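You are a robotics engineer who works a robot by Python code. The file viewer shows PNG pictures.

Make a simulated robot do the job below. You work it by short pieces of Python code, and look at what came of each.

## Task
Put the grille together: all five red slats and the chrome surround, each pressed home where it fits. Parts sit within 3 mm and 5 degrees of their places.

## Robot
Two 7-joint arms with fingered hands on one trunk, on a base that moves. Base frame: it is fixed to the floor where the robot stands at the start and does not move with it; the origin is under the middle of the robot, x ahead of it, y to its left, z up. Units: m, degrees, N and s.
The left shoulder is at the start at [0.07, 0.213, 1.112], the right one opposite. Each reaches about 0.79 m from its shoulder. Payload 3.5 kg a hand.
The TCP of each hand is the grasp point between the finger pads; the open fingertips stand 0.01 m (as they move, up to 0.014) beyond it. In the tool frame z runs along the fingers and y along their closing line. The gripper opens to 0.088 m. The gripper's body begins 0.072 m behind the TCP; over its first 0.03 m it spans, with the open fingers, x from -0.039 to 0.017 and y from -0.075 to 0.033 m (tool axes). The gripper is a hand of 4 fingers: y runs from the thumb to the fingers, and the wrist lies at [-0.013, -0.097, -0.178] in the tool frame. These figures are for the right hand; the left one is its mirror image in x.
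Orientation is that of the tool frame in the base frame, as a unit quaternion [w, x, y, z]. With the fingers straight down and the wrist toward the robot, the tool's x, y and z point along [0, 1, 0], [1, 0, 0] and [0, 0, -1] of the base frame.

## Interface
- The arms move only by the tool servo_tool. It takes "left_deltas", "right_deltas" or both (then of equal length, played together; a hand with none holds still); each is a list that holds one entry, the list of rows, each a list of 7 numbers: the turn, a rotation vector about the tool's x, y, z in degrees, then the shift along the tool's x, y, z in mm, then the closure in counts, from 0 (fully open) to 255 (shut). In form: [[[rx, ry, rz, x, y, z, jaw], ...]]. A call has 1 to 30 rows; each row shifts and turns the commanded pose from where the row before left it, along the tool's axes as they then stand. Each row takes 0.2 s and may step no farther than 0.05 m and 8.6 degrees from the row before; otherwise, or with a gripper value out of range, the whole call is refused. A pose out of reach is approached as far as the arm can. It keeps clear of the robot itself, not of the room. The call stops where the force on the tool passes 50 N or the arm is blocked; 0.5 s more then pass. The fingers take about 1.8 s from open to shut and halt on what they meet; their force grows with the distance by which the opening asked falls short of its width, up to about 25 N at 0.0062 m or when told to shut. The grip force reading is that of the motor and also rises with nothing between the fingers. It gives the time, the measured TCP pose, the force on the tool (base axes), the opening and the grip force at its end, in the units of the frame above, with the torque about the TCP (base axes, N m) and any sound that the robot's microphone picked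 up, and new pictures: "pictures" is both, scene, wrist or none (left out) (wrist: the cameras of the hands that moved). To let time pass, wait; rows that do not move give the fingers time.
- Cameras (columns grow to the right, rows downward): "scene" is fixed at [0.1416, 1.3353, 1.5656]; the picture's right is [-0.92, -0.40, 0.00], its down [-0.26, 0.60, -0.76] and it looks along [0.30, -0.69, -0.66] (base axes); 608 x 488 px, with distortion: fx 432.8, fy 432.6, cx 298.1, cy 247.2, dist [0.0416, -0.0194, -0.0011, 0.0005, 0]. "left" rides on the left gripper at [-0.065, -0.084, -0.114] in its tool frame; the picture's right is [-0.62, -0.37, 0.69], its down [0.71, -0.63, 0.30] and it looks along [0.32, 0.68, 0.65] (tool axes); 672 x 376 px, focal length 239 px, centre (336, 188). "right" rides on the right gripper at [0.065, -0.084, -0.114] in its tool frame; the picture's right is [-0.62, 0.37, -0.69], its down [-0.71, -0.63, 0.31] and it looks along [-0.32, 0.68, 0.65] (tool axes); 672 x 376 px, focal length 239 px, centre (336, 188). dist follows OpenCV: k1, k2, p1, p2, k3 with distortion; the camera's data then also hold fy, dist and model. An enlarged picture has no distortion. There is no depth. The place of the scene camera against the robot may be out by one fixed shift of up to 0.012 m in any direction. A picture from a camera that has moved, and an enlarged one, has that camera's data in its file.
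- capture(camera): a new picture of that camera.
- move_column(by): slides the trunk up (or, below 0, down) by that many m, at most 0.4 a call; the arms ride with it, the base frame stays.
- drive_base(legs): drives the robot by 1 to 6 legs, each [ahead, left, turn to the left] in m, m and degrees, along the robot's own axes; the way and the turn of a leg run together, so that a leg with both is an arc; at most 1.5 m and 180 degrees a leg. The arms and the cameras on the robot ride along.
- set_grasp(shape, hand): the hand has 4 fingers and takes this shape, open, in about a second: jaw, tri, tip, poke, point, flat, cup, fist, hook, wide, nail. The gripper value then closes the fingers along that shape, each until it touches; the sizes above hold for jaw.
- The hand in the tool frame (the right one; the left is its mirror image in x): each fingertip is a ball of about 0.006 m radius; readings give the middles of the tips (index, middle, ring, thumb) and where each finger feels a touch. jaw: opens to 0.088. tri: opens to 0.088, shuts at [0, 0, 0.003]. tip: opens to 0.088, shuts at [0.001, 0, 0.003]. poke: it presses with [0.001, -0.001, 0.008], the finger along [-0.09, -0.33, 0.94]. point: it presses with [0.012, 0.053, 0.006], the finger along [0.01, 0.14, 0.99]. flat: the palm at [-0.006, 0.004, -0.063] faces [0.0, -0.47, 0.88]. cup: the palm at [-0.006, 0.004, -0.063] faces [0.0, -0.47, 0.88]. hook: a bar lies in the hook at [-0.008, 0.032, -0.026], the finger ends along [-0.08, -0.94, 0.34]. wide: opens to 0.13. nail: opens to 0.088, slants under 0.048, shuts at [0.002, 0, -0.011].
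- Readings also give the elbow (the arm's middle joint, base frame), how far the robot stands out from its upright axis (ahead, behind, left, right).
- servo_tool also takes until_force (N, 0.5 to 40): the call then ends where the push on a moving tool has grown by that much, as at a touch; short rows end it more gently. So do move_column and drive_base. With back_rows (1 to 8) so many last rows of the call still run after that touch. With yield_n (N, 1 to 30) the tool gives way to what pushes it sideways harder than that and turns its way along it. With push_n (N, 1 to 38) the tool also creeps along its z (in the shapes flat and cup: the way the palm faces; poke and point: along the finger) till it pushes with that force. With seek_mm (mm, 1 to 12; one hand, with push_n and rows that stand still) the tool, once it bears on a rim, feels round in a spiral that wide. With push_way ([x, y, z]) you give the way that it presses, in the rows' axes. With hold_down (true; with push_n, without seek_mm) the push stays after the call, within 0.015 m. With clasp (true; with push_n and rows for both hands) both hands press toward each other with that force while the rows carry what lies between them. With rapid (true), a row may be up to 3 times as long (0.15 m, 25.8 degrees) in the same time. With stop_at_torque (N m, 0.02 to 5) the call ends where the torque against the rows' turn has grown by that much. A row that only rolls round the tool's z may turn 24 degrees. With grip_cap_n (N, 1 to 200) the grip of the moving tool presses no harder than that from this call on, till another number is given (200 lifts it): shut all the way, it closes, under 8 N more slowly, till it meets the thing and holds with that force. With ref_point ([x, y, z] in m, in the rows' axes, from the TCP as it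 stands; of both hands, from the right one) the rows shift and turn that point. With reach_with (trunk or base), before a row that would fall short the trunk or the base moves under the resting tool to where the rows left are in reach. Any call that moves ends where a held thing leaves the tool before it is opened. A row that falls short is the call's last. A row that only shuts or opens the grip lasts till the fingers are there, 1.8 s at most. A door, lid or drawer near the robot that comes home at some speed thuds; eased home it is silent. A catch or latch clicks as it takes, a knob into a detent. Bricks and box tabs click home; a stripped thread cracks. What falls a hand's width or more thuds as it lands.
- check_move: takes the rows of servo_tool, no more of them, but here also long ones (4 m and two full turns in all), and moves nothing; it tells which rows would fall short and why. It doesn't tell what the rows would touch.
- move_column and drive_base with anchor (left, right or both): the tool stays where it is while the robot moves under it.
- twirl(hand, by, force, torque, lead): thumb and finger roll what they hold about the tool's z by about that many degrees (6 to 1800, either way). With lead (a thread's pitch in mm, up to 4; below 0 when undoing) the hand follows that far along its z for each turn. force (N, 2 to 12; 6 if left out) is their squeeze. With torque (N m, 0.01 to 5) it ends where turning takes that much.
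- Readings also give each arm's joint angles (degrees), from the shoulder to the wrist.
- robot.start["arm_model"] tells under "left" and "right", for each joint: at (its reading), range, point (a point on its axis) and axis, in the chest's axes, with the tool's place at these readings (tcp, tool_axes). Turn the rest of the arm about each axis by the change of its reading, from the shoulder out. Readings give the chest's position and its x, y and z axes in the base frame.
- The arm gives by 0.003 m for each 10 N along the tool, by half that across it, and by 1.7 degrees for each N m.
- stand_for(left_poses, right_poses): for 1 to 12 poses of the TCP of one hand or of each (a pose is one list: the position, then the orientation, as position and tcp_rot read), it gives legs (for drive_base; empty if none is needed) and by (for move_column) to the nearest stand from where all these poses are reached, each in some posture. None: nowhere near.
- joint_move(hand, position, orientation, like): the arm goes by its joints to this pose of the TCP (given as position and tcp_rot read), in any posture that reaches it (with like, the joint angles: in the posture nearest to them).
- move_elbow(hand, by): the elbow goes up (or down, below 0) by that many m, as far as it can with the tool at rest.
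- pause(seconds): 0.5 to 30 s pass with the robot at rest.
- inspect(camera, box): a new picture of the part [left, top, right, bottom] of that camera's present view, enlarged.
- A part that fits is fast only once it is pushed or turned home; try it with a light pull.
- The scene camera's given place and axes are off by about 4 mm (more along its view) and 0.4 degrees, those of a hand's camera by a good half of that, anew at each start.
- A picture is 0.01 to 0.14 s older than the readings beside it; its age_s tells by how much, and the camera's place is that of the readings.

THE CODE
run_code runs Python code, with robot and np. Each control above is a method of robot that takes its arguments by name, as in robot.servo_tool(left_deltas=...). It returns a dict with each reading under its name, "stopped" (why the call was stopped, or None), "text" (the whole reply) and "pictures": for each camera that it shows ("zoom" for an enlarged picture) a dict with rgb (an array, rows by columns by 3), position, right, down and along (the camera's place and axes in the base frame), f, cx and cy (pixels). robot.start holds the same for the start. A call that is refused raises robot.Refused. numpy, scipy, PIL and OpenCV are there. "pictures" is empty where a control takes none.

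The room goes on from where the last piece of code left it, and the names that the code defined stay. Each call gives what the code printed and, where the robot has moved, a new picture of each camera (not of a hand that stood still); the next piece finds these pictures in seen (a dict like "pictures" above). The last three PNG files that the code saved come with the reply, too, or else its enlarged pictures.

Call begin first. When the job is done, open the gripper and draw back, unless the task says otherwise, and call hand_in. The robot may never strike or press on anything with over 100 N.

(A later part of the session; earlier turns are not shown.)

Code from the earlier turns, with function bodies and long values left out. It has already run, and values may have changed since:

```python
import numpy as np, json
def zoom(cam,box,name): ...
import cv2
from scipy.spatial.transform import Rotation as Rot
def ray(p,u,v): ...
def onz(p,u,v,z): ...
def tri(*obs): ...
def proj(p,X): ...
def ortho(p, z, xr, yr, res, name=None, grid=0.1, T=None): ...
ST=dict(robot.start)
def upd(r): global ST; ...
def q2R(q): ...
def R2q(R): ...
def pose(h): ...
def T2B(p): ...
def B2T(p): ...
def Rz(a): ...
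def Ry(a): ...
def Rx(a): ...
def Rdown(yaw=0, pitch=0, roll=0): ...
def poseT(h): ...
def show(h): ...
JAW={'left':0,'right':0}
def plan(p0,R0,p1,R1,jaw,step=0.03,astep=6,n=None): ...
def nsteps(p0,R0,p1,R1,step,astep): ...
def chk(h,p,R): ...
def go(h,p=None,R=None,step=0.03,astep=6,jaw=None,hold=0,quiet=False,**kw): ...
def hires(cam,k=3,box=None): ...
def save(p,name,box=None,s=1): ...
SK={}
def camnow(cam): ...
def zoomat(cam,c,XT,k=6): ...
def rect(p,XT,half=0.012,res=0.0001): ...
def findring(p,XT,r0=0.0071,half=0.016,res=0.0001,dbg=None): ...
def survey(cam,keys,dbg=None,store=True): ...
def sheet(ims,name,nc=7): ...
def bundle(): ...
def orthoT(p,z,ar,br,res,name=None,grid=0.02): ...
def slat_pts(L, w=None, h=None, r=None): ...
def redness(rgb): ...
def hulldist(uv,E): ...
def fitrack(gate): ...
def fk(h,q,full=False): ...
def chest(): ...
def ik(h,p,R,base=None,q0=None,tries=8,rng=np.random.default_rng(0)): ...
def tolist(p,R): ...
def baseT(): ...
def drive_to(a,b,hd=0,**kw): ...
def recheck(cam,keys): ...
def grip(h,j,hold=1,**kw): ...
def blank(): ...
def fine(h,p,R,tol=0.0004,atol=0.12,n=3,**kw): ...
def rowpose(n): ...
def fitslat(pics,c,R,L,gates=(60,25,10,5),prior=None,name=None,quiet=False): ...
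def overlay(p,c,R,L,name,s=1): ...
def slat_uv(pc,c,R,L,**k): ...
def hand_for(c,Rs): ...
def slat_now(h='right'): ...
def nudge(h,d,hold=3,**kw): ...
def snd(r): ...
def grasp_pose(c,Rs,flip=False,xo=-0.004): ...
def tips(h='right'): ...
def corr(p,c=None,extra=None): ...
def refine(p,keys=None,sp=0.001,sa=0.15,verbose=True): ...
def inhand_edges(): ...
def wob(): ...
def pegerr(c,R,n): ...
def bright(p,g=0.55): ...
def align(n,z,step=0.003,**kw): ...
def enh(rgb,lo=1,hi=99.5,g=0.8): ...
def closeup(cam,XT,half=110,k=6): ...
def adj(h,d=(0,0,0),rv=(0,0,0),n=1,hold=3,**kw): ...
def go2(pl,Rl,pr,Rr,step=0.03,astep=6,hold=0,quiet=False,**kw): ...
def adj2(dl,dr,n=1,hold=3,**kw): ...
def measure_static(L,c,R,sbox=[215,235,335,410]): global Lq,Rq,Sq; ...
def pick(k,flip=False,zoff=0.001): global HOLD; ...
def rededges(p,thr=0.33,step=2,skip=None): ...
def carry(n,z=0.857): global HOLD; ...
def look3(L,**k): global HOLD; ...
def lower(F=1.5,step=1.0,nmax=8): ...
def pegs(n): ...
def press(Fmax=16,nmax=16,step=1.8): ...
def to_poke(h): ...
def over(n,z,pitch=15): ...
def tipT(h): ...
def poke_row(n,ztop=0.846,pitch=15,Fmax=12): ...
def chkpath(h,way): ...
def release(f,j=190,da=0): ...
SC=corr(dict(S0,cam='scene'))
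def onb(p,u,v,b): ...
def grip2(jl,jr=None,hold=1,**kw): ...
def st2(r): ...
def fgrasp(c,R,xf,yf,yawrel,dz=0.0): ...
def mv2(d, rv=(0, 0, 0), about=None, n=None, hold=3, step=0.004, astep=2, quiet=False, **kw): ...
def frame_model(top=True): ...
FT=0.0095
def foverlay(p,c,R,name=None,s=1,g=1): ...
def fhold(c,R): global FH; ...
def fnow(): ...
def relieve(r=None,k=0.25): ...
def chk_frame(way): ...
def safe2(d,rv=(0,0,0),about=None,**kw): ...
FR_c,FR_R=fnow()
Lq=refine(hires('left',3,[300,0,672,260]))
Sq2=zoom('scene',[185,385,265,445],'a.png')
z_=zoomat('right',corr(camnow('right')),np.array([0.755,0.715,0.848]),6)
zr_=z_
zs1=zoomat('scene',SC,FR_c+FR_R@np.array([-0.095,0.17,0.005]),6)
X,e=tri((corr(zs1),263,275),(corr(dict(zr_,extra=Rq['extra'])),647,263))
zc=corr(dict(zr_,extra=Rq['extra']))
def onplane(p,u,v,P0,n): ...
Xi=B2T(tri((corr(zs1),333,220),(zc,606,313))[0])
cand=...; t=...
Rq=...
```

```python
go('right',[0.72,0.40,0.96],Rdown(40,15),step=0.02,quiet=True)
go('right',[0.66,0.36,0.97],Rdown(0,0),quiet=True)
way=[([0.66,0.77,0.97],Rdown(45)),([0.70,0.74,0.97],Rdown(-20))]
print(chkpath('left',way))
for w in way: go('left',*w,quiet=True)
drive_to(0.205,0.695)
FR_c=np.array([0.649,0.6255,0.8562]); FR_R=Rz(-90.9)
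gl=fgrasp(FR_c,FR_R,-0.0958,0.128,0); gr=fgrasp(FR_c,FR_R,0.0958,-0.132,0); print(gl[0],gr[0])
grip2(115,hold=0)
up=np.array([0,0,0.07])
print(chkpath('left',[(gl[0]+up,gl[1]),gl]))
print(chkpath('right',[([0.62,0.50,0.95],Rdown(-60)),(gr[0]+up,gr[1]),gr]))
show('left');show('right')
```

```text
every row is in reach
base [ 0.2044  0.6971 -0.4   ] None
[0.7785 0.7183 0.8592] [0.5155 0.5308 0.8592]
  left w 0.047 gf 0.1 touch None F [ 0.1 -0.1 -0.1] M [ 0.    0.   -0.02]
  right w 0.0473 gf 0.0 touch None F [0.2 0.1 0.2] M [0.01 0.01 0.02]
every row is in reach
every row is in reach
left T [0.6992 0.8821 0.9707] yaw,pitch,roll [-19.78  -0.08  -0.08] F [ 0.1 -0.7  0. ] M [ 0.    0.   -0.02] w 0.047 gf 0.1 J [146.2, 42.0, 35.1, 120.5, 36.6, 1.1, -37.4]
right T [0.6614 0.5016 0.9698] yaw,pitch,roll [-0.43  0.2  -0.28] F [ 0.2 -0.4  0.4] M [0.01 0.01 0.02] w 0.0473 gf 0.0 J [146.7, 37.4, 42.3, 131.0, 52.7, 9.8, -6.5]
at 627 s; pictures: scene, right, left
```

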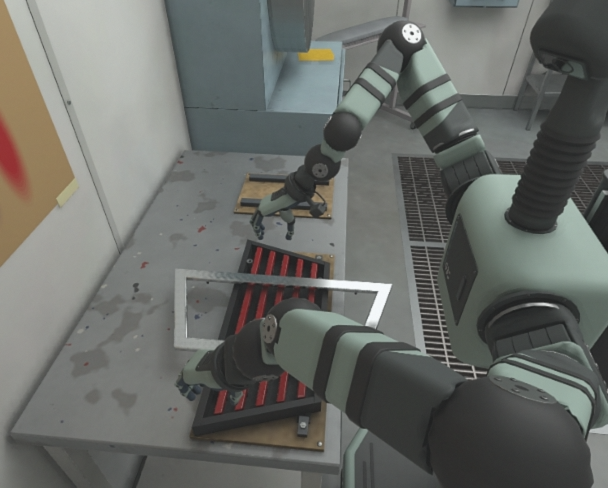

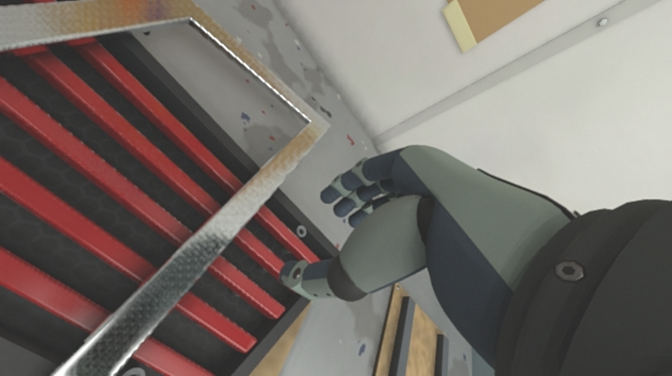

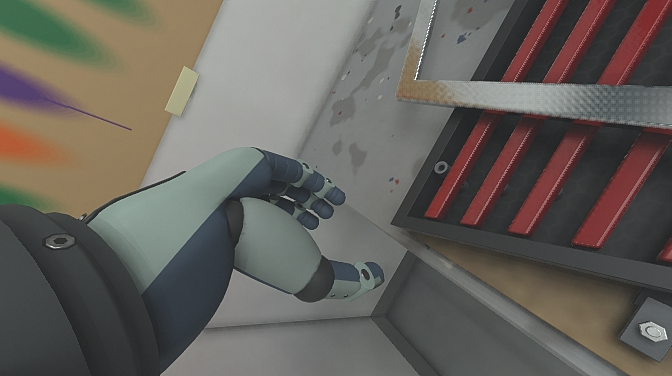

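```python
go('right',[0.62,0.50,0.95],Rdown(-60),quiet=True)
go('right',gr[0]+up,gr[1],quiet=True)
go('left',gl[0]+up,gl[1],quiet=True)
go2(gl[0]+[0,0,0.022],gl[1],gr[0]+[0,0,0.022],gr[1],step=0.01,hold=1)
Lq=refine(hires('left',2,[250,0,672,376])); Rq=refine(hires('right',2,[0,0,450,376]))
foverlay(Lq,FR_c,FR_R,'a.png',s=0.8); foverlay(Rq,FR_c,FR_R,'b.png',s=0.8);
```

```text
left T [0.7783 0.7173 0.8815] yaw,pitch,roll [-90.75  -0.03  -0.23] F [-0.5  0.4 -0.2] M [ 0.02 -0.03  0.  ] w 0.0472 gf 0.0 J [110.4, 10.9, 38.3, 66.2, 3.4, -46.6, -88.2]
right T [0.5152 0.5313 0.8799] yaw,pitch,roll [-90.86   0.1   -0.13] F [ 0.1 -0.   0.3] M [0. 0. 0.] w 0.0474 gf 0.0 J [134.0, -5.1, 50.8, 134.2, 64.6, -28.7, 116.8]
left ['LTB'] mean off [-2.3   1.79] x [-2.2  0.2  1.2  0.1 -0.7  0.3] res 0.03
right ['RTF'] mean off [-2.98  0.78] x [-1.3 -2.2 -0.4  0.8 -0.6  0.2] res 0.03
at 636 s; pictures: scene, right, left, a.png, b.png
```

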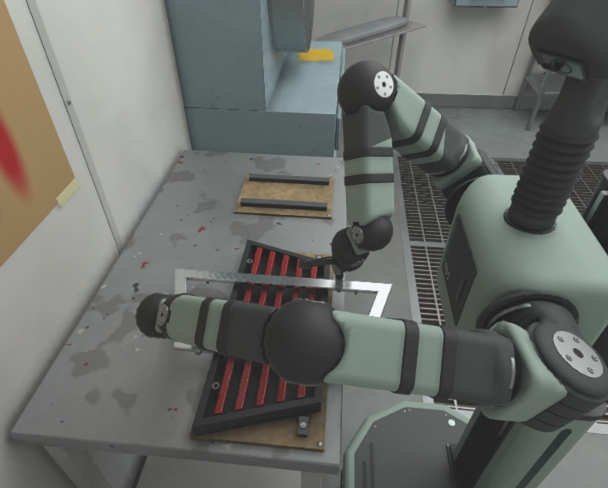

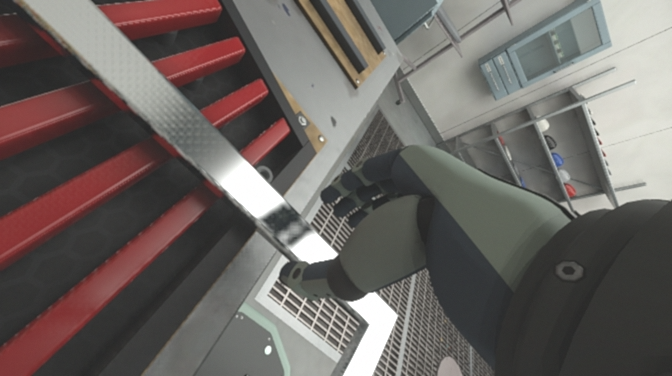

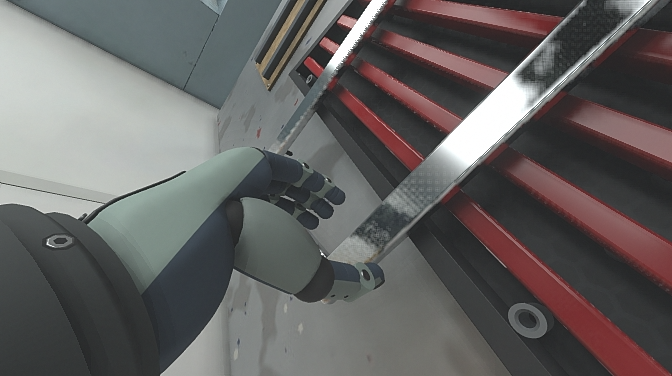

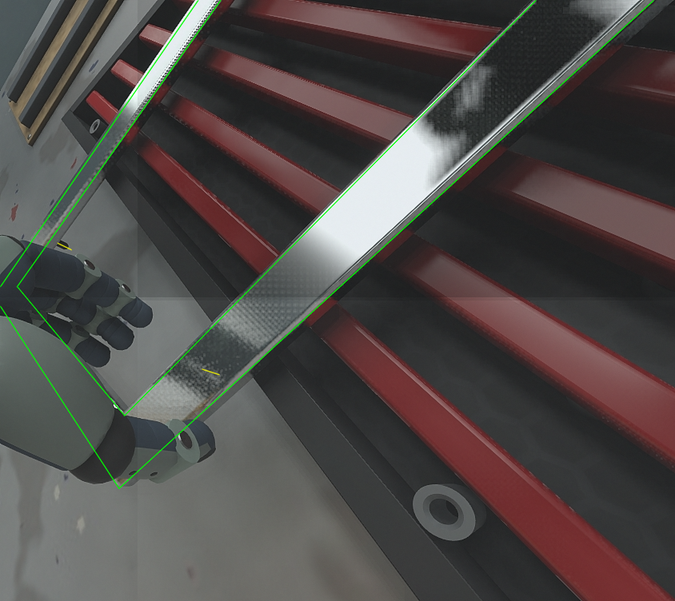

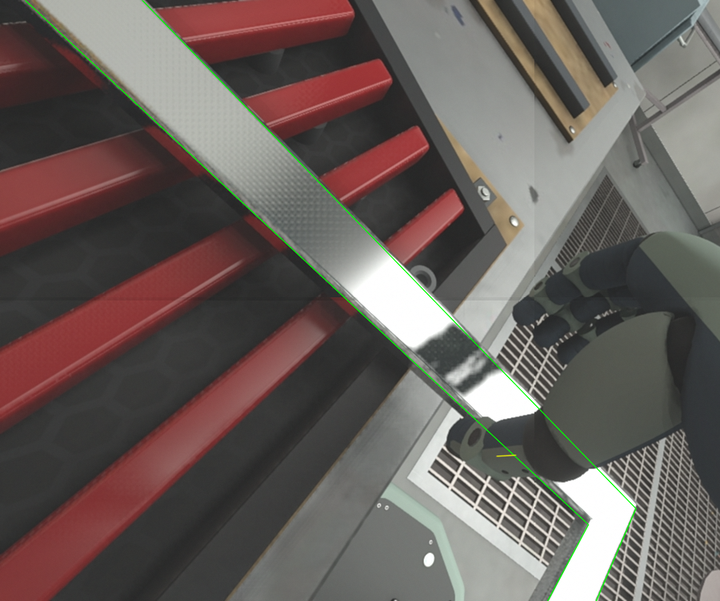

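```python
off=np.array([-0.002,0.001,0])
r=go2(gl[0]+off,gl[1],gr[0]+off,gr[1],step=0.004,hold=2,until_force=5)
assert not r['stopped']
st2(r)
r=grip2(255,hold=3,grip_cap_n=11)
fhold(FR_c+off,FR_R)
r=relieve(r)
r=mv2([0,0,0.012],step=0.003,hold=3)
r=safe2([0,0,0.03],step=0.006)
way=[([0.649+0.05*min(i,3)/3,0.625,0.90],-90.9+15*i) for i in range(1,7)]+[([0.649,0.625,0.88],-0.8),([0.649,0.625,0.85],-0.8)]
print(chk_frame(way))
```

```text
left T [0.7771 0.7193 0.8592] yaw,pitch,roll [-90.75  -0.1    0.13] F [-0.6  1.6 -0.1] M [ 0.05  0.04 -0.01] w 0.0472 gf 0.0 J [108.2, 10.8, 37.3, 66.2, 2.3, -44.4, -89.2]
right T [0.5145 0.5333 0.8599] yaw,pitch,roll [-90.75  -0.32   0.16] F [ 0.5 -0.1 -0.1] M [-0.    0.02 -0.03] w 0.0474 gf 0.0 J [130.3, -6.7, 49.0, 133.4, 63.6, -24.9, 119.0]
  left w 0.0472 gf 0.0 touch None F [-0.2  0.2 -0.2] M [ 0.05  0.04 -0.01]
  right w 0.0474 gf 0.0 touch None F [ 0.2 -0.2 -0.3] M [-0.    0.02 -0.03]
  left w 0.0222 gf 11.2 touch [[-5, 12, 4], [9, 12, 3], [23, 12, 0], [0, -16, 2]] F [ 0.1 -0.6 -0. ] M [-0.03  0.01 -0.05]
  right w 0.0227 gf 10.7 touch [[5, 13, 4], [-9, 13, 3], [-23, 14, 0], [0, -15, 3]] F [-0.1 -0.7  0.2] M [-0.02 -0.02  0.06]
L [0.7779 0.7204 0.8708] R [0.5137 0.5318 0.871 ]
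  left w 0.0213 gf 11.2 touch [[-5, 12, 4], [10, 12, 4], [23, 12, 1], [0, -16, 2]] F [-0.1  0.6 -1.3] M [-0.02 -0.   -0.01]
  right w 0.0221 gf 11.2 touch [[5, 13, 4], [-10, 13, 3], [-23, 13, 0], [0, -15, 2]] F [-0.5 -0.3 -0.8] M [-0.01  0.    0.03]
L [0.7767 0.719  0.9005] R [0.5132 0.5303 0.9006]
  left w 0.0213 gf 11.1 touch [[-5, 12, 4], [9, 12, 3], [24, 12, 0], [-1, -16, 2]] F [-0.6 -0.6 -0.7] M [ 0.03  0.03 -0.06]
  right w 0.021 gf 11.1 touch [[5, 13, 4], [-10, 13, 4], [-23, 13, 0], [1, -15, 3]] F [ 0.7  0.8 -1.2] M [ 0.01 -0.01  0.01]
['every row is in reach']
at 643 s; pictures: scene, right, left
```

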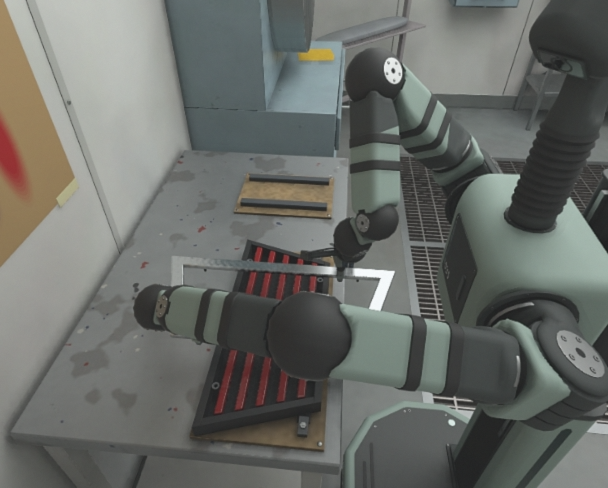

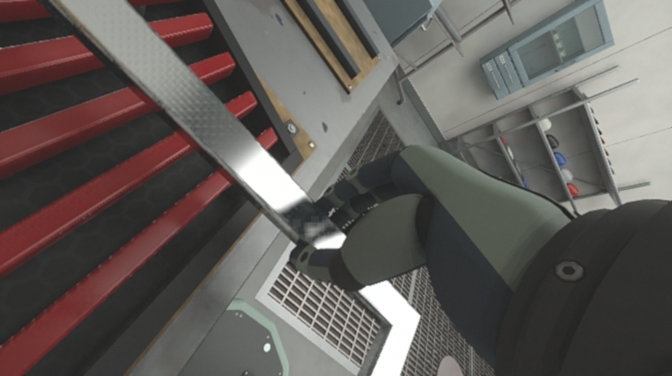

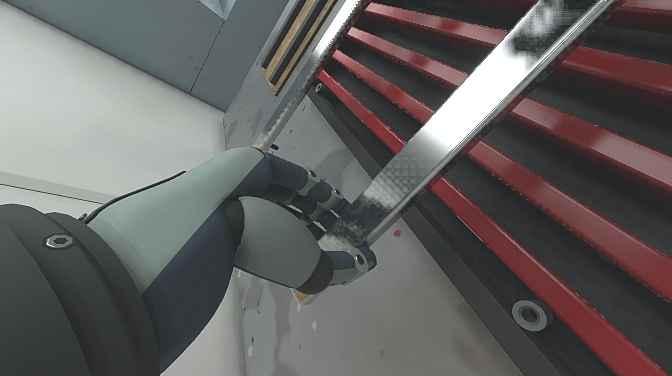

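```python
for a_t in (0.68,0.69,0.68):
    c,R=fnow()
    r=safe2(np.array([a_t,0.625,0.90])-c,rv=(0,0,30.0),about=c,astep=2.5,step=0.01,until_force=8)
    print(ST['left_joint angles'],ST['right_joint angles'])
print(fnow()[0],Rot.from_matrix(fnow()[1]).as_euler('ZXY',degrees=True))
```

```text
L [0.7471 0.7718 0.9037] R [0.6123 0.4767 0.9034]
  left w 0.0218 gf 11.2 touch [[-5, 12, 3], [9, 12, 3], [23, 13, 0], [-1, -16, 2]] F [-0.3 -0.8 -0.8] M [ 0.02  0.03 -0.04]
  right w 0.0222 gf 10.8 touch [[5, 12, 4], [-8, 13, 3], [-22, 12, 1], [0, -15, 2]] F [ 0.4  0.5 -0.8] M [-0.02  0.01  0.02]
[122.8, 26.6, 40.0, 96.3, 14.6, -16.9, -71.0] [139.6, 5.6, 36.6, 130.7, 63.8, -5.9, 72.8]
L [0.6744 0.7831 0.9021] R [0.7079 0.4597 0.9035]
  left w 0.0218 gf 10.7 touch [[-5, 12, 3], [8, 11, 3], [23, 10, 1], [0, -16, 2]] F [-0.1 -1.1 -1.3] M [-0.01  0.03 -0.08]
  right w 0.0223 gf 11.6 touch [[5, 12, 4], [-10, 13, 4], [-23, 12, 0], [0, -16, 2]] F [-0.3  0.9 -1.2] M [0.02 0.02 0.01]
[131.3, 29.2, 42.1, 123.5, 30.3, 14.1, -34.8] [137.6, 16.9, 27.6, 118.5, 49.4, 11.3, 25.9]
L [0.5863 0.7542 0.9032] R [0.7763 0.4939 0.9028]
  left w 0.0215 gf 11.3 touch [[-5, 11, 3], [10, 12, 4], [23, 11, 1], [0, -18, 2]] F [-0.6  1.  -1.2] M [-0.   -0.01 -0.03]
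  right w 0.0214 gf 11.0 touch [[5, 13, 4], [-9, 12, 3], [-23, 13, 0], [0, -15, 1]] F [ 0.4 -0.9 -0.9] M [-0.04  0.06  0.09]
[139.4, 1.3, 52.9, 139.9, 55.6, 17.9, 38.4] [132.8, 22.0, 26.3, 104.1, 28.4, 7.5, -14.9]
[0.6796 0.6258 0.8995] [-1.1089  0.3338 -0.2807]
at 659 s; pictures: scene, right, left
```

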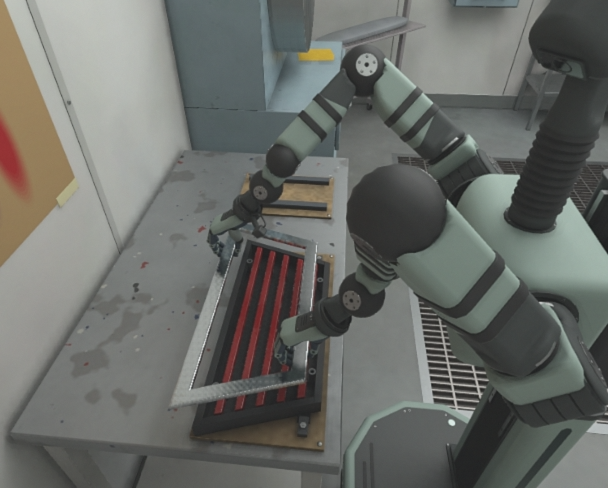

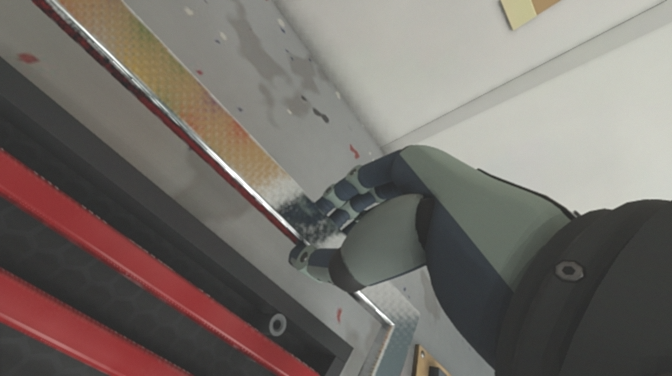

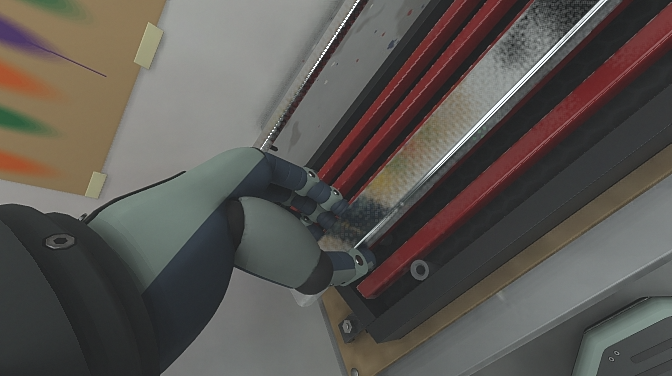

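```python
a0,b0,h0=baseT(); drive_to(a0-0.04,b0,h0)
HOME=np.mean([SK[k] for k in('LTB','RTB','LTF','RTF')],0); HOME[2]=0.8432+0.005; print(HOME)
c,R=fnow(); e=Rot.from_matrix(Rz(-0.8)@R.T).as_rotvec(degrees=True); print(c,e)
r=safe2(np.array([HOME[0]-0.002,HOME[1],0.870])-c,rv=e,about=c,step=0.005)
FR_c,FR_R=fnow(); print(FR_c)
Sq=refine(hires('scene',6,[185,225,340,430])); foverlay(Sq,FR_c,FR_R,'a.png');
```

```text
base [ 0.1647  0.698  -0.7   ] None
[0.6492 0.6247 0.8482]
[0.6391 0.6259 0.9   ] [-0.3161  0.3662  0.2297]
L [0.5537 0.7525 0.8736] R [0.7441 0.4915 0.8736]
  left w 0.0215 gf 10.9 touch [[-5, 12, 3], [10, 11, 4], [23, 11, 1], [0, -16, 2]] F [ 0.4 -0.3 -0.8] M [-0.02  0.02 -0.06]
  right w 0.0212 gf 10.9 touch [[5, 14, 4], [-9, 13, 2], [-23, 13, 0], [1, -15, 2]] F [-0.   0.4 -0.8] M [-0.    0.02  0.08]
[0.6469 0.6235 0.8699]
scene no rings
at 663 s; pictures: scene, right, left, a.png
```

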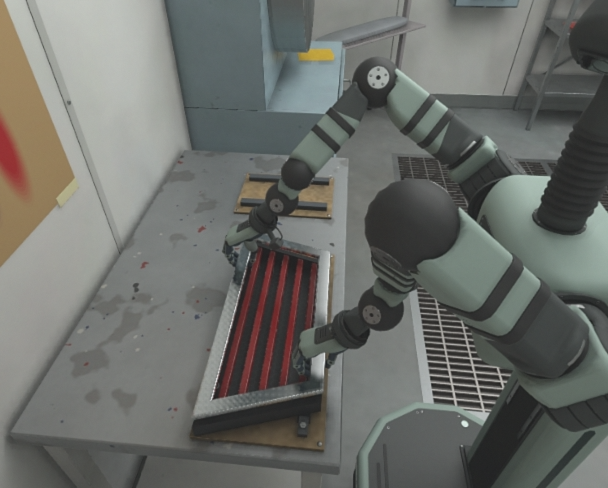

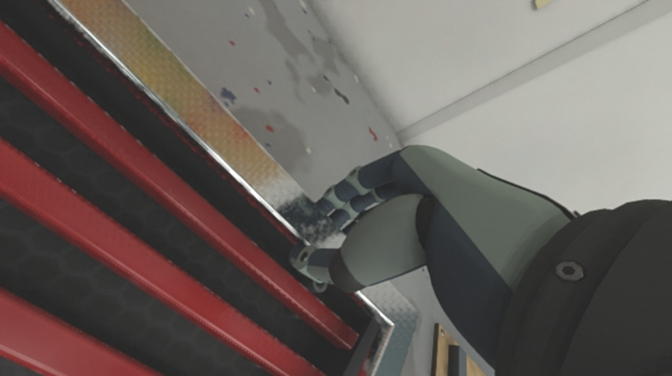

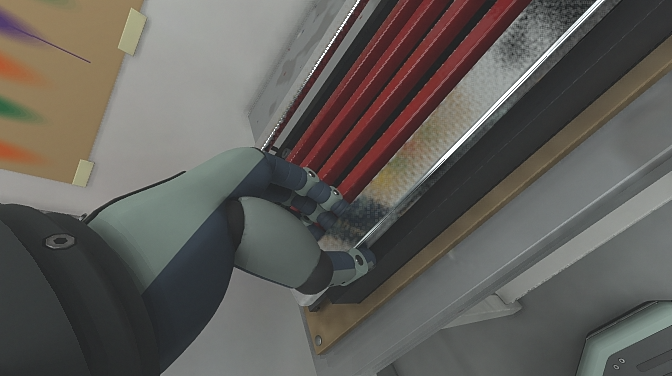

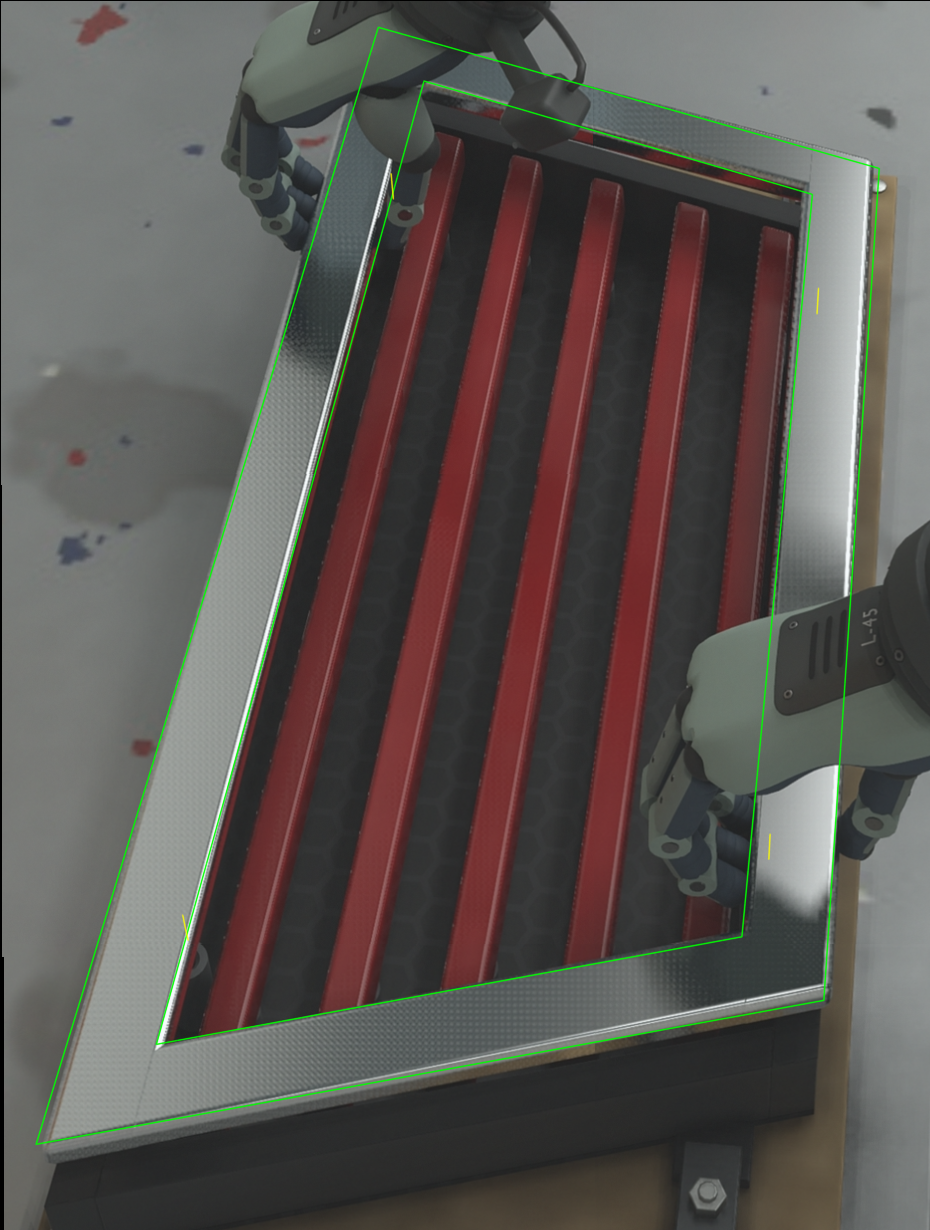

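```python
sheet([closeup('left',SK['LTB']+[0,0,0.004]),closeup('right',SK['RTB']+[0,0,0.004]),closeup('scene',SK['LTB'])],'a.png')
def corner_sheet(p,c,R,name,half=0.02,res=0.000125):
    pc=corr(p); o,i=frame_model(); ims=[]
    for q,qo in zip(i,o):
        X=c+R@np.array([*q,FT/2]); im=rect(pc,X,half,res).copy(); n=im.shape[0]//2
        for k in range(-4,5):
            d=int(round(k*0.005/res))
            cv2.line(im,(n+d,n-4),(n+d,n+4),(0,255,0),1); cv2.line(im,(n-4,n+d),(n+4,n+d),(0,255,0),1)
        ims.append(im)
    sheet([ims[0],ims[1],ims[2],ims[3]],name,4)
def frame_model(top=True):
    o=np.array([[0.1088,0.254],[0.1088,-0.254],[-0.1088,-0.186],[-0.1088,0.186]]); i=np.array([[0.0833,0.220],[0.0833,-0.220],[-0.0833,-0.1668],[-0.0833,0.1668]])
    return o,i
corner_sheet(Sq,FR_c,FR_R,'b.png')
```

```text
at 663 s; pictures: a.png, b.png
```

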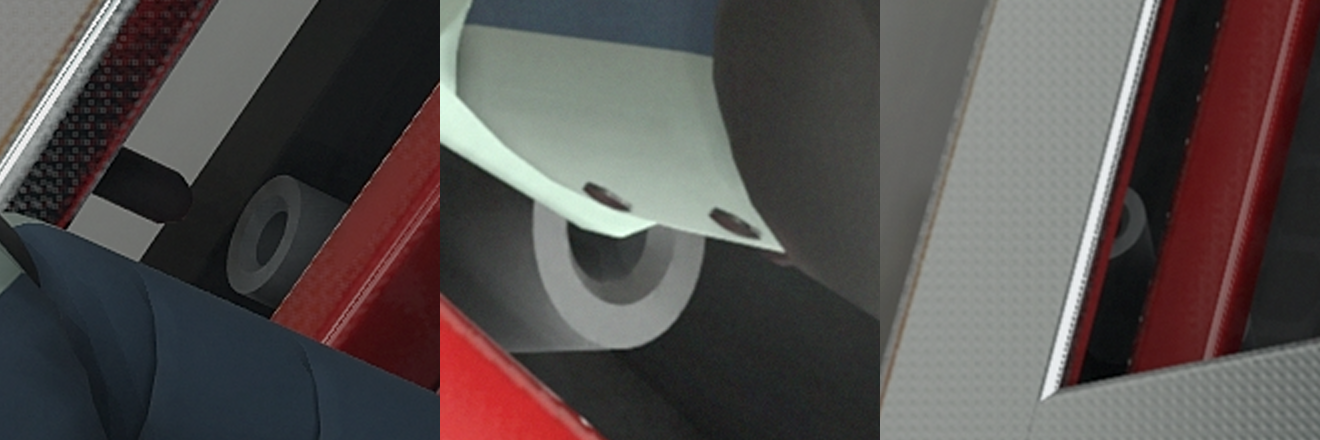

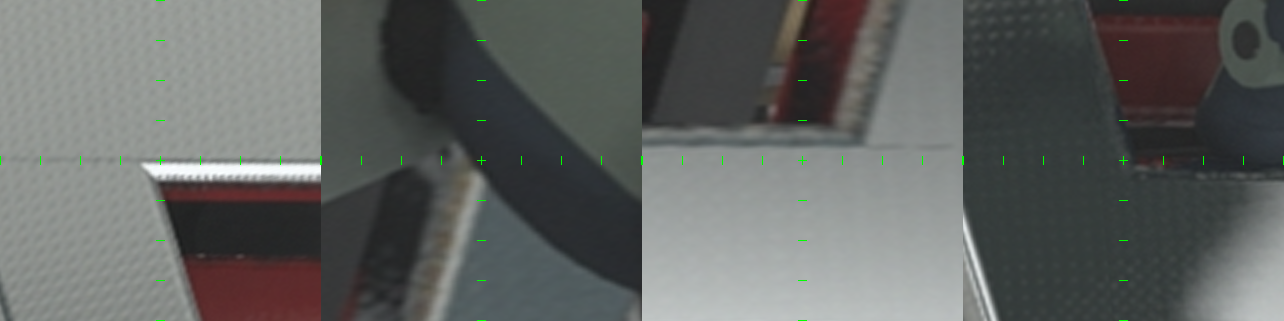

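```python
c,R=fnow()
r=mv2([0.0015,0.002,-0.002],rv=(0,0,-0.6),about=c,n=2,hold=2,quiet=True)
for i in range(9):
    r=mv2([0,0,-0.0015],hold=3,quiet=True); fl,fr=B2T(r['left_mean force']),B2T(r['right_mean force']); print(fnow()[0].round(4),fl.round(1),fr.round(1))
    if fl[2]+fr[2]>0.8: break
Sq=hires('scene',6,[185,225,340,430])
corner_sheet(Sq,HOME+[0,0,0.012],Rz(-0.8),'b.png')
sheet([closeup('left',SK['LTB']+[0,0,0.004]),closeup('right',SK['RTB']+[0,0,0.004]),closeup('scene',SK['LTB'])],'a.png')
```

```text
[0.6489 0.6272 0.8671] [ 0.5 -0.2 -0.9] [-0.5 -0.1 -0.9]
[0.649  0.6265 0.8648] [ 0.9 -0.9 -0.9] [-1.   0.7 -1. ]
[0.6491 0.6276 0.8642] [ 0.8 -1.1 -0.7] [-0.4  1.3 -1.3]
[0.6487 0.6271 0.8626] [ 0.5 -1.4 -1. ] [-0.4  0.9 -1. ]
[0.6484 0.6277 0.8607] [-0.  -0.1 -0.6] [ 0.1 -0.2 -1.3]
[0.6487 0.6267 0.8594] [ 0.3 -0.  -0.8] [-0.  -0.1 -1.2]
[0.6481 0.6272 0.8589] [ 1.8 -0.3 -0.9] [-0.8 -0.6 -1.2]
[0.6489 0.626  0.8569] [-0.2 -1.5  0.4] [ 0.6 -1.2  0.2]
[0.6481 0.6261 0.8552] [-0.2 -2.7  1.7] [ 0.6 -2.1  1.9]
at 672 s; pictures: scene, right, left, b.png, a.png
```

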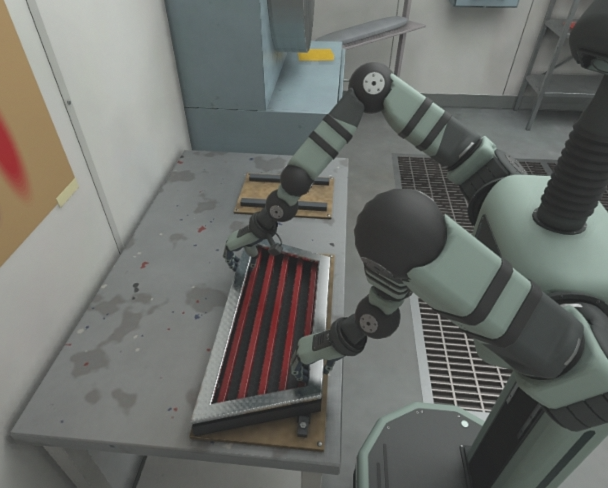

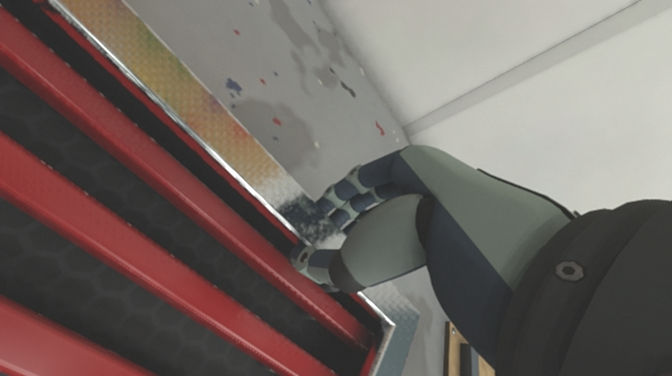

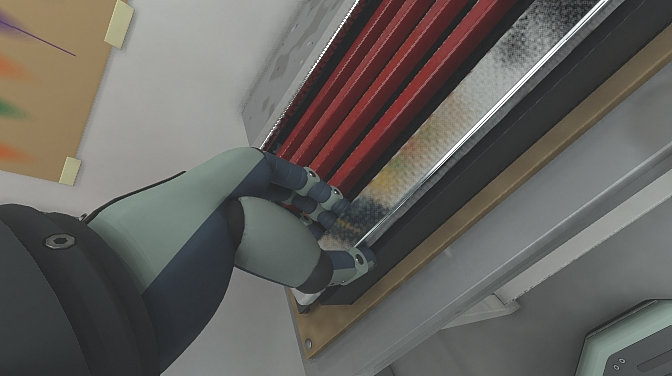

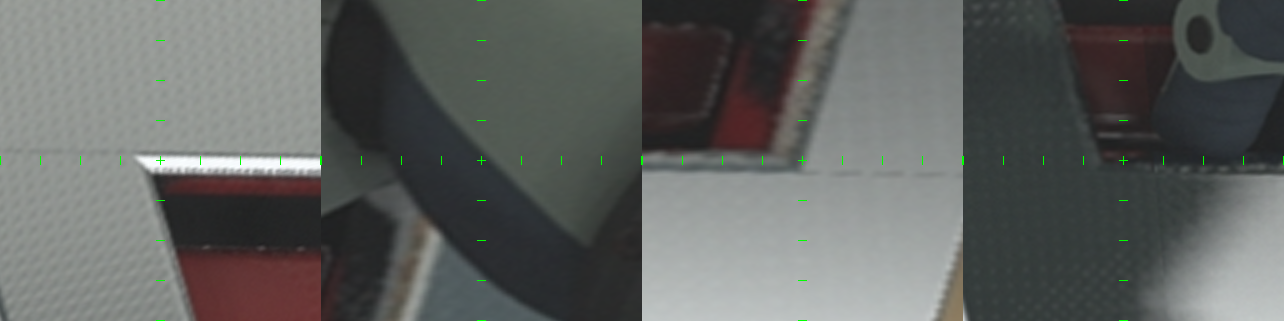

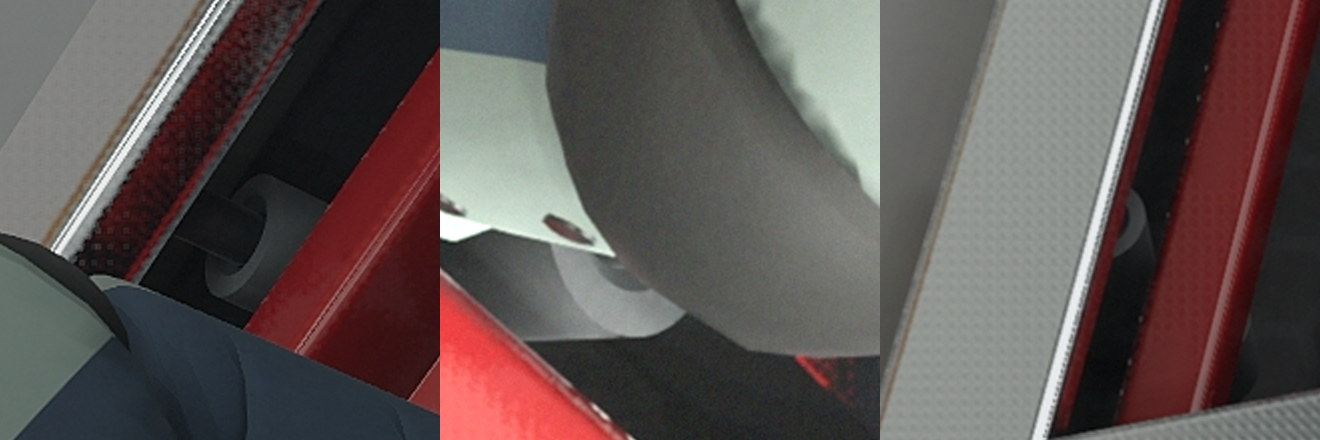

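```python
r,F=adj2((0,-1.0,0),(0,-1.0,0))
for i in range(5):
    d={h:(0.25*F[h][0],0.25*F[h][1],-1.5) for h in F}
    r,F=adj2(d['left'],d['right'])
    if F['left'][2]+F['right'][2]>15 or snd(r): break
st2(r); print(fnow()[0])
sheet([closeup('left',SK['LTB']+[0,0,0.004]),closeup('right',SK['RTB']+[0,0,0.004])],'a.png')
```

```text
l tcp z 0.8593 tip [0.5708 0.7511 0.8543] F [ 0.2 -0.9  1.8] | r tcp z 0.8577 tip [0.7588 0.4966 0.8547] F [ 0.9 -1.6  0.9] |  None []
l tcp z 0.8586 tip [0.5708 0.7513 0.8536] F [ 0.4 -1.1  2.6] | r tcp z 0.8576 tip [0.7591 0.4961 0.8546] F [ 0.6 -1.1  2.4] |  None []
l tcp z 0.8578 tip [0.571 0.752 0.855] F [ 0.4 -1.4  2.9] | r tcp z 0.8572 tip [0.7593 0.496  0.8542] F [-0.  -0.5  3. ] |  None []
l tcp z 0.8559 tip [0.5707 0.7498 0.8531] F [-0.6  0.1  3.9] | r tcp z 0.8555 tip [0.76   0.4961 0.8525] F [ 0.3 -0.5  4.1] |  None []
l tcp z 0.8552 tip [0.5708 0.7509 0.8524] F [-0.1  0.8  5.9] | r tcp z 0.8552 tip [0.7601 0.4962 0.8522] F [-0.7 -0.3  5. ] |  None []
l tcp z 0.8537 tip [0.5704 0.7501 0.8509] F [ 0.2 -0.2  7.6] | r tcp z 0.8567 tip [0.7599 0.4967 0.8537] F [-1.  -0.1  6.8] |  None []
  left w 0.0214 gf 11.2 touch [[-5, 12, 4], [11, 12, 3], [23, 12, 1], [-1, -16, 3]] F [ 0.2 -0.2  7.6] M [-0.01 -0.01  0.01]
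  right w 0.023 gf 10.8 touch [[5, 12, 3], [-9, 12, 3], [-23, 12, 0], [0, -16, 2]] F [-1.  -0.1  6.8] M [-0.01 -0.02  0.06]
[0.6479 0.6254 0.8517]
at 678 s; pictures: scene, right, left, a.png
```

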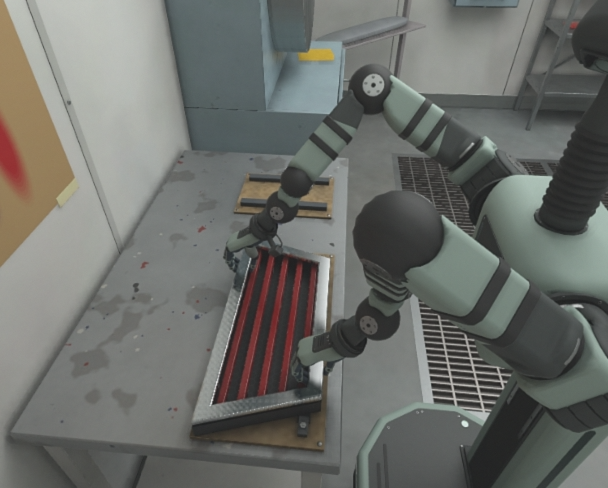

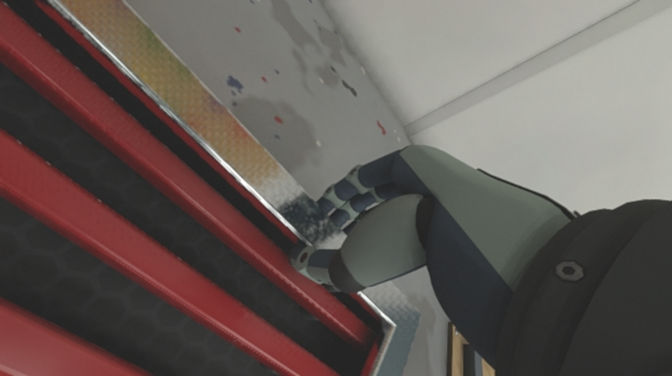

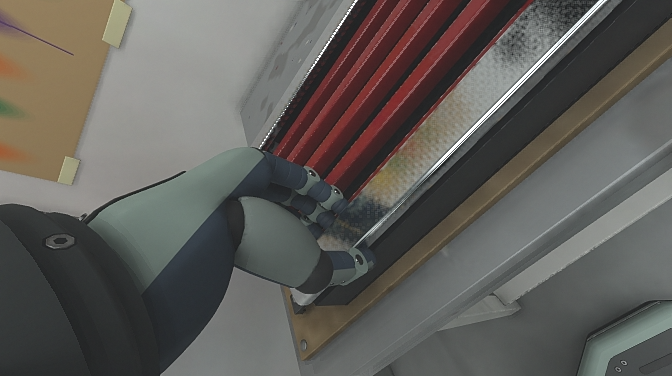

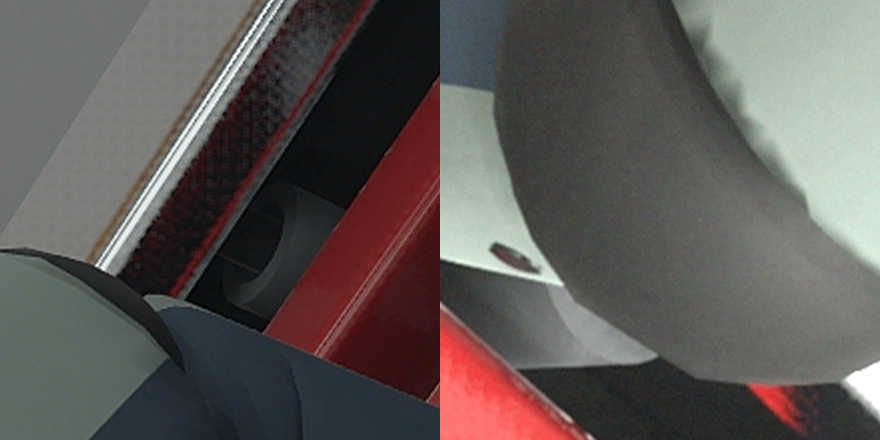

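```python
adj2((0,0,6),(0,0,6),n=3,hold=2)
r=grip2(135,hold=1)
r=mv2([0,0,0.05],step=0.008,hold=0,quiet=True)
go2([0.58,0.78,0.93],Rdown(0),[0.72,0.47,0.93],Rdown(0),quiet=True)
grip2(0,hold=0)
for h in('left','right'): upd(robot.set_grasp(shape='poke',hand=h)); JAW[h]=0
upd(robot.pause(seconds=1)); tips('left'); tips('right')
def fpt(xf,yf): return (HOME+Rz(-0.8)@np.array([xf,yf,0]))[:2]-[0.001,0]
def over2(pl,pr,z,pitch=15):
    R=Rdown(-0.8,pitch); out=[]
    for h,q in(('left',pl),('right',pr)):
        t=np.array([-0.002 if h=='left' else 0.002,0,0.0025]); out+=[np.array([*q,z+0.0085])-R@t,R]
    return out
def poke2(pl,pr,ztop,Fmax=18,pitch=15,nmax=14):
    o=over2(pl,pr,0.89,pitch); lo=over2(pl,pr,0.85,pitch)
    for h,i in(('left',0),('right',2)):
        t=chkpath(h,[(o[i],o[i+1]),(lo[i],lo[i+1])])
        if 'every row' not in t: print(t); return False
    go2(*o,quiet=True)
    go2(*over2(pl,pr,ztop+0.001,pitch),step=0.006,hold=2,quiet=True)
    dl=dr=2.0
    for i in range(nmax):
        r,F=adj2((0,0,-dl),(0,0,-dr),hold=2)
        dl=2.0 if F['left'][2]<Fmax else 0; dr=2.0 if F['right'][2]<Fmax else 0
        if dl==0 and dr==0: break
    adj2((0,0,30),(0,0,30),n=6,hold=0); return True
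if not poke2(fpt(-0.094,0.124),fpt(0.094,-0.165),0.857):
    a0,b0,h0=baseT(); drive_to(0.125,0.62)
    poke2(fpt(-0.094,0.124),fpt(0.094,-0.165),0.857)
```

```text
l tcp z 0.8565 tip [0.5715 0.749  0.8539] F [ 0.1 -1.2 -5.1] | r tcp z 0.8567 tip [0.7611 0.4968 0.8527] F [-0.6  0.7 -0.7] |  None []
  left w 0.0417 gf 0.1 touch None F [-0.1 -0.2 -1.2] M [ 0.01 -0.    0.01]
  right w 0.0412 gf 0.1 touch None F [-0.2  0.5 -0.1] M [ 0.03 -0.02  0.01]
  left w 0.0834 gf 0.1 touch None F [-0.  -0.1 -0. ] M [ 0.01  0.01 -0.01]
  right w 0.0803 gf 0.1 touch None F [0.1 0.  0. ] M [0.02 0.   0.  ]
tips [[-2.0, -0.2, 1.9], [8.1, -3.0, -40.2], [21.2, -6.0, -47.5], [-5.5, -2.6, -35.4]] 0.1
tips [[3.2, -1.7, 2.8], [-8.3, -2.5, -38.8], [-21.2, -5.3, -45.4], [3.8, -3.1, -33.4]] 0.0
l tcp z 0.8682 tip [0.5551 0.7494 0.8663] F [-0.1 -0.3  0. ] | r tcp z 0.8665 tip [0.7392 0.4597 0.8638] F [-0.2 -0.   1.5] |  None []
l tcp z 0.8680 tip [0.5554 0.7491 0.8647] F [0.2 0.7 5.3] | r tcp z 0.8682 tip [0.7366 0.4601 0.8663] F [-1.1 -0.4  5.2] |  None []
l tcp z 0.8677 tip [0.556  0.7497 0.8647] F [-0.8  0.2  6.9] | r tcp z 0.8679 tip [0.7372 0.4599 0.8649] F [-1.4 -1.1  7.1] |  None []
l tcp z 0.8646 tip [0.5549 0.7488 0.8627] F [-1.   0.5  9.2] | r tcp z 0.8641 tip [0.738  0.4588 0.863 ] F [-2.1 -1.5  8. ] |  None []
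l tcp z 0.8645 tip [0.5555 0.749  0.8619] F [-0.9 -0.  10.5] | r tcp z 0.8629 tip [0.7392 0.4595 0.8618] F [-2.3 -1.6  8.2] |  None []
l tcp z 0.8629 tip [0.5559 0.7499 0.8614] F [-1.3  0.3  9.1] | r tcp z 0.8627 tip [0.7376 0.4596 0.8611] F [-3.4 -1.6  9.8] |  None ['heard: snap']
l tcp z 0.8621 tip [0.5557 0.7501 0.8598] F [ 2.6  0.6 13. ] | r tcp z 0.8613 tip [0.7395 0.459  0.8597] F [ 1.5 -1.3 11.5] |  None []
l tcp z 0.8620 tip [0.5549 0.7507 0.8607] F [ 4.1  0.5 17.3] | r tcp z 0.8624 tip [0.7379 0.4588 0.8601] F [ 3.3 -1.4 14.1] |  None []
l tcp z 0.8632 tip [0.5553 0.7504 0.8606] F [ 6.3 -0.7 21.9] | r tcp z 0.8625 tip [0.7367 0.4632 0.8609] F [ 3.  -0.6 17.1] |  None []
l tcp z 0.8632 tip [0.555  0.7502 0.8606] F [ 7.1 -0.3 23.5] | r tcp z 0.8621 tip [0.7373 0.463  0.8603] F [ 3.1 -0.5 20.5] |  None []
l tcp z 0.8825 tip [0.5566 0.7493 0.8798] F [ 0.4 -0.2  0. ] | r tcp z 0.8787 tip [0.7391 0.4592 0.8763] F [0.3 0.2 0.1] |  None []
at 711 s; pictures: scene, right, left
```

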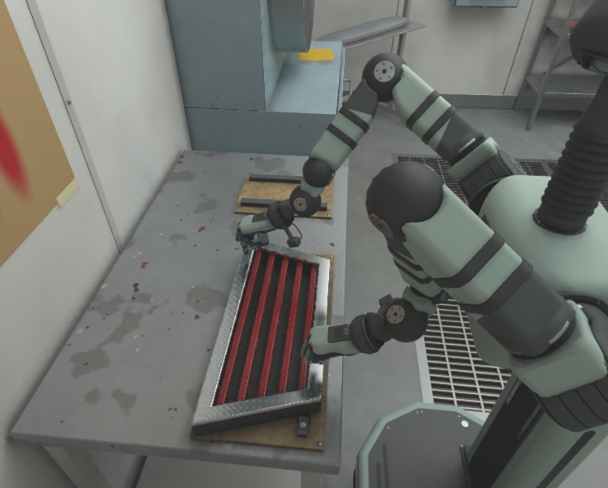

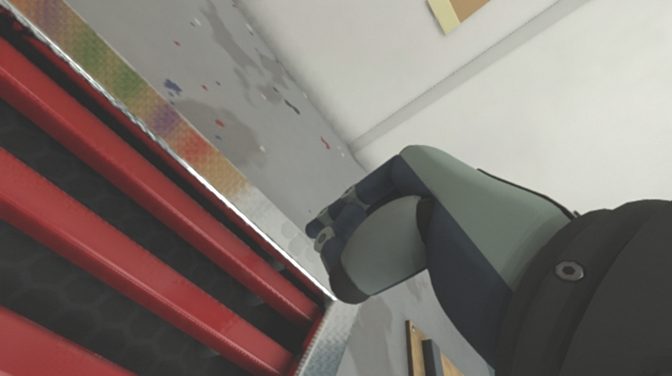

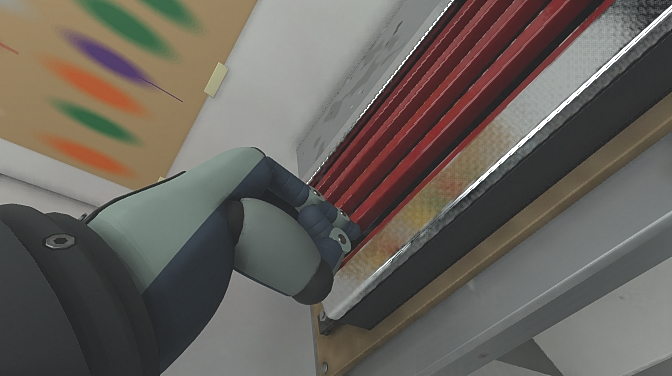

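```python
go2([0.60,0.78,0.90],Rdown(0,12),[0.66,0.47,0.90],Rdown(0,12),quiet=True)
drive_to(0.14,0.60)
print(poke2(fpt(0.094,0.165),fpt(-0.094,-0.124),0.855,Fmax=14))
go2([0.56,0.90,0.95],Rdown(-25,0),[0.58,0.42,0.95],Rdown(10,5),quiet=True,hold=1)
Sq=hires('scene',6,[185,232,340,440]); foverlay(Sq,HOME,Rz(-0.8),'a.png')
corner_sheet(Sq,HOME,Rz(-0.8),'b.png')
```

```text
base [ 0.1388  0.5957 -0.1   ] None
l tcp z 0.8639 tip [0.7463 0.7892 0.8613] F [0.1 0.2 0.1] | r tcp z 0.8649 tip [0.5517 0.5009 0.8625] F [ 0.6 -0.  -0.3] |  None []
l tcp z 0.8610 tip [0.745  0.7888 0.8584] F [ 0.3 -0.2 -0.2] | r tcp z 0.8631 tip [0.5507 0.4987 0.8607] F [0.1 0.2 0.2] |  None []
l tcp z 0.8622 tip [0.7449 0.7874 0.8608] F [-0.1  0.6  3.5] | r tcp z 0.8626 tip [0.5516 0.4991 0.8602] F [0.4 0.1 3.5] |  None []
l tcp z 0.8620 tip [0.7444 0.7878 0.8604] F [-1.9  0.1  6.7] | r tcp z 0.8621 tip [0.5512 0.4994 0.8597] F [0.3 0.6 7.3] |  None []
l tcp z 0.8617 tip [0.7459 0.7873 0.8594] F [-2.5  1.   9.1] | r tcp z 0.8626 tip [0.5517 0.4999 0.8605] F [-0.2 -0.2 11. ] |  None []
l tcp z 0.8620 tip [0.7459 0.7873 0.8597] F [-4.3  2.3 13. ] | r tcp z 0.8610 tip [0.5513 0.499  0.8592] F [ 0.2 -0.3 13.8] |  None []
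l tcp z 0.8617 tip [0.7457 0.7872 0.8594] F [-4.8  2.2 16. ] | r tcp z 0.8610 tip [0.5509 0.4991 0.8592] F [ 0.5  0.3 18.5] |  None []
l tcp z 0.8831 tip [0.7467 0.7853 0.8803] F [-0.6  0.3  0. ] | r tcp z 0.8837 tip [0.5497 0.5002 0.8808] F [ 0.7  0.4 -0.8] |  None []
True
at 729 s; pictures: scene, right, left, a.png, b.png
```

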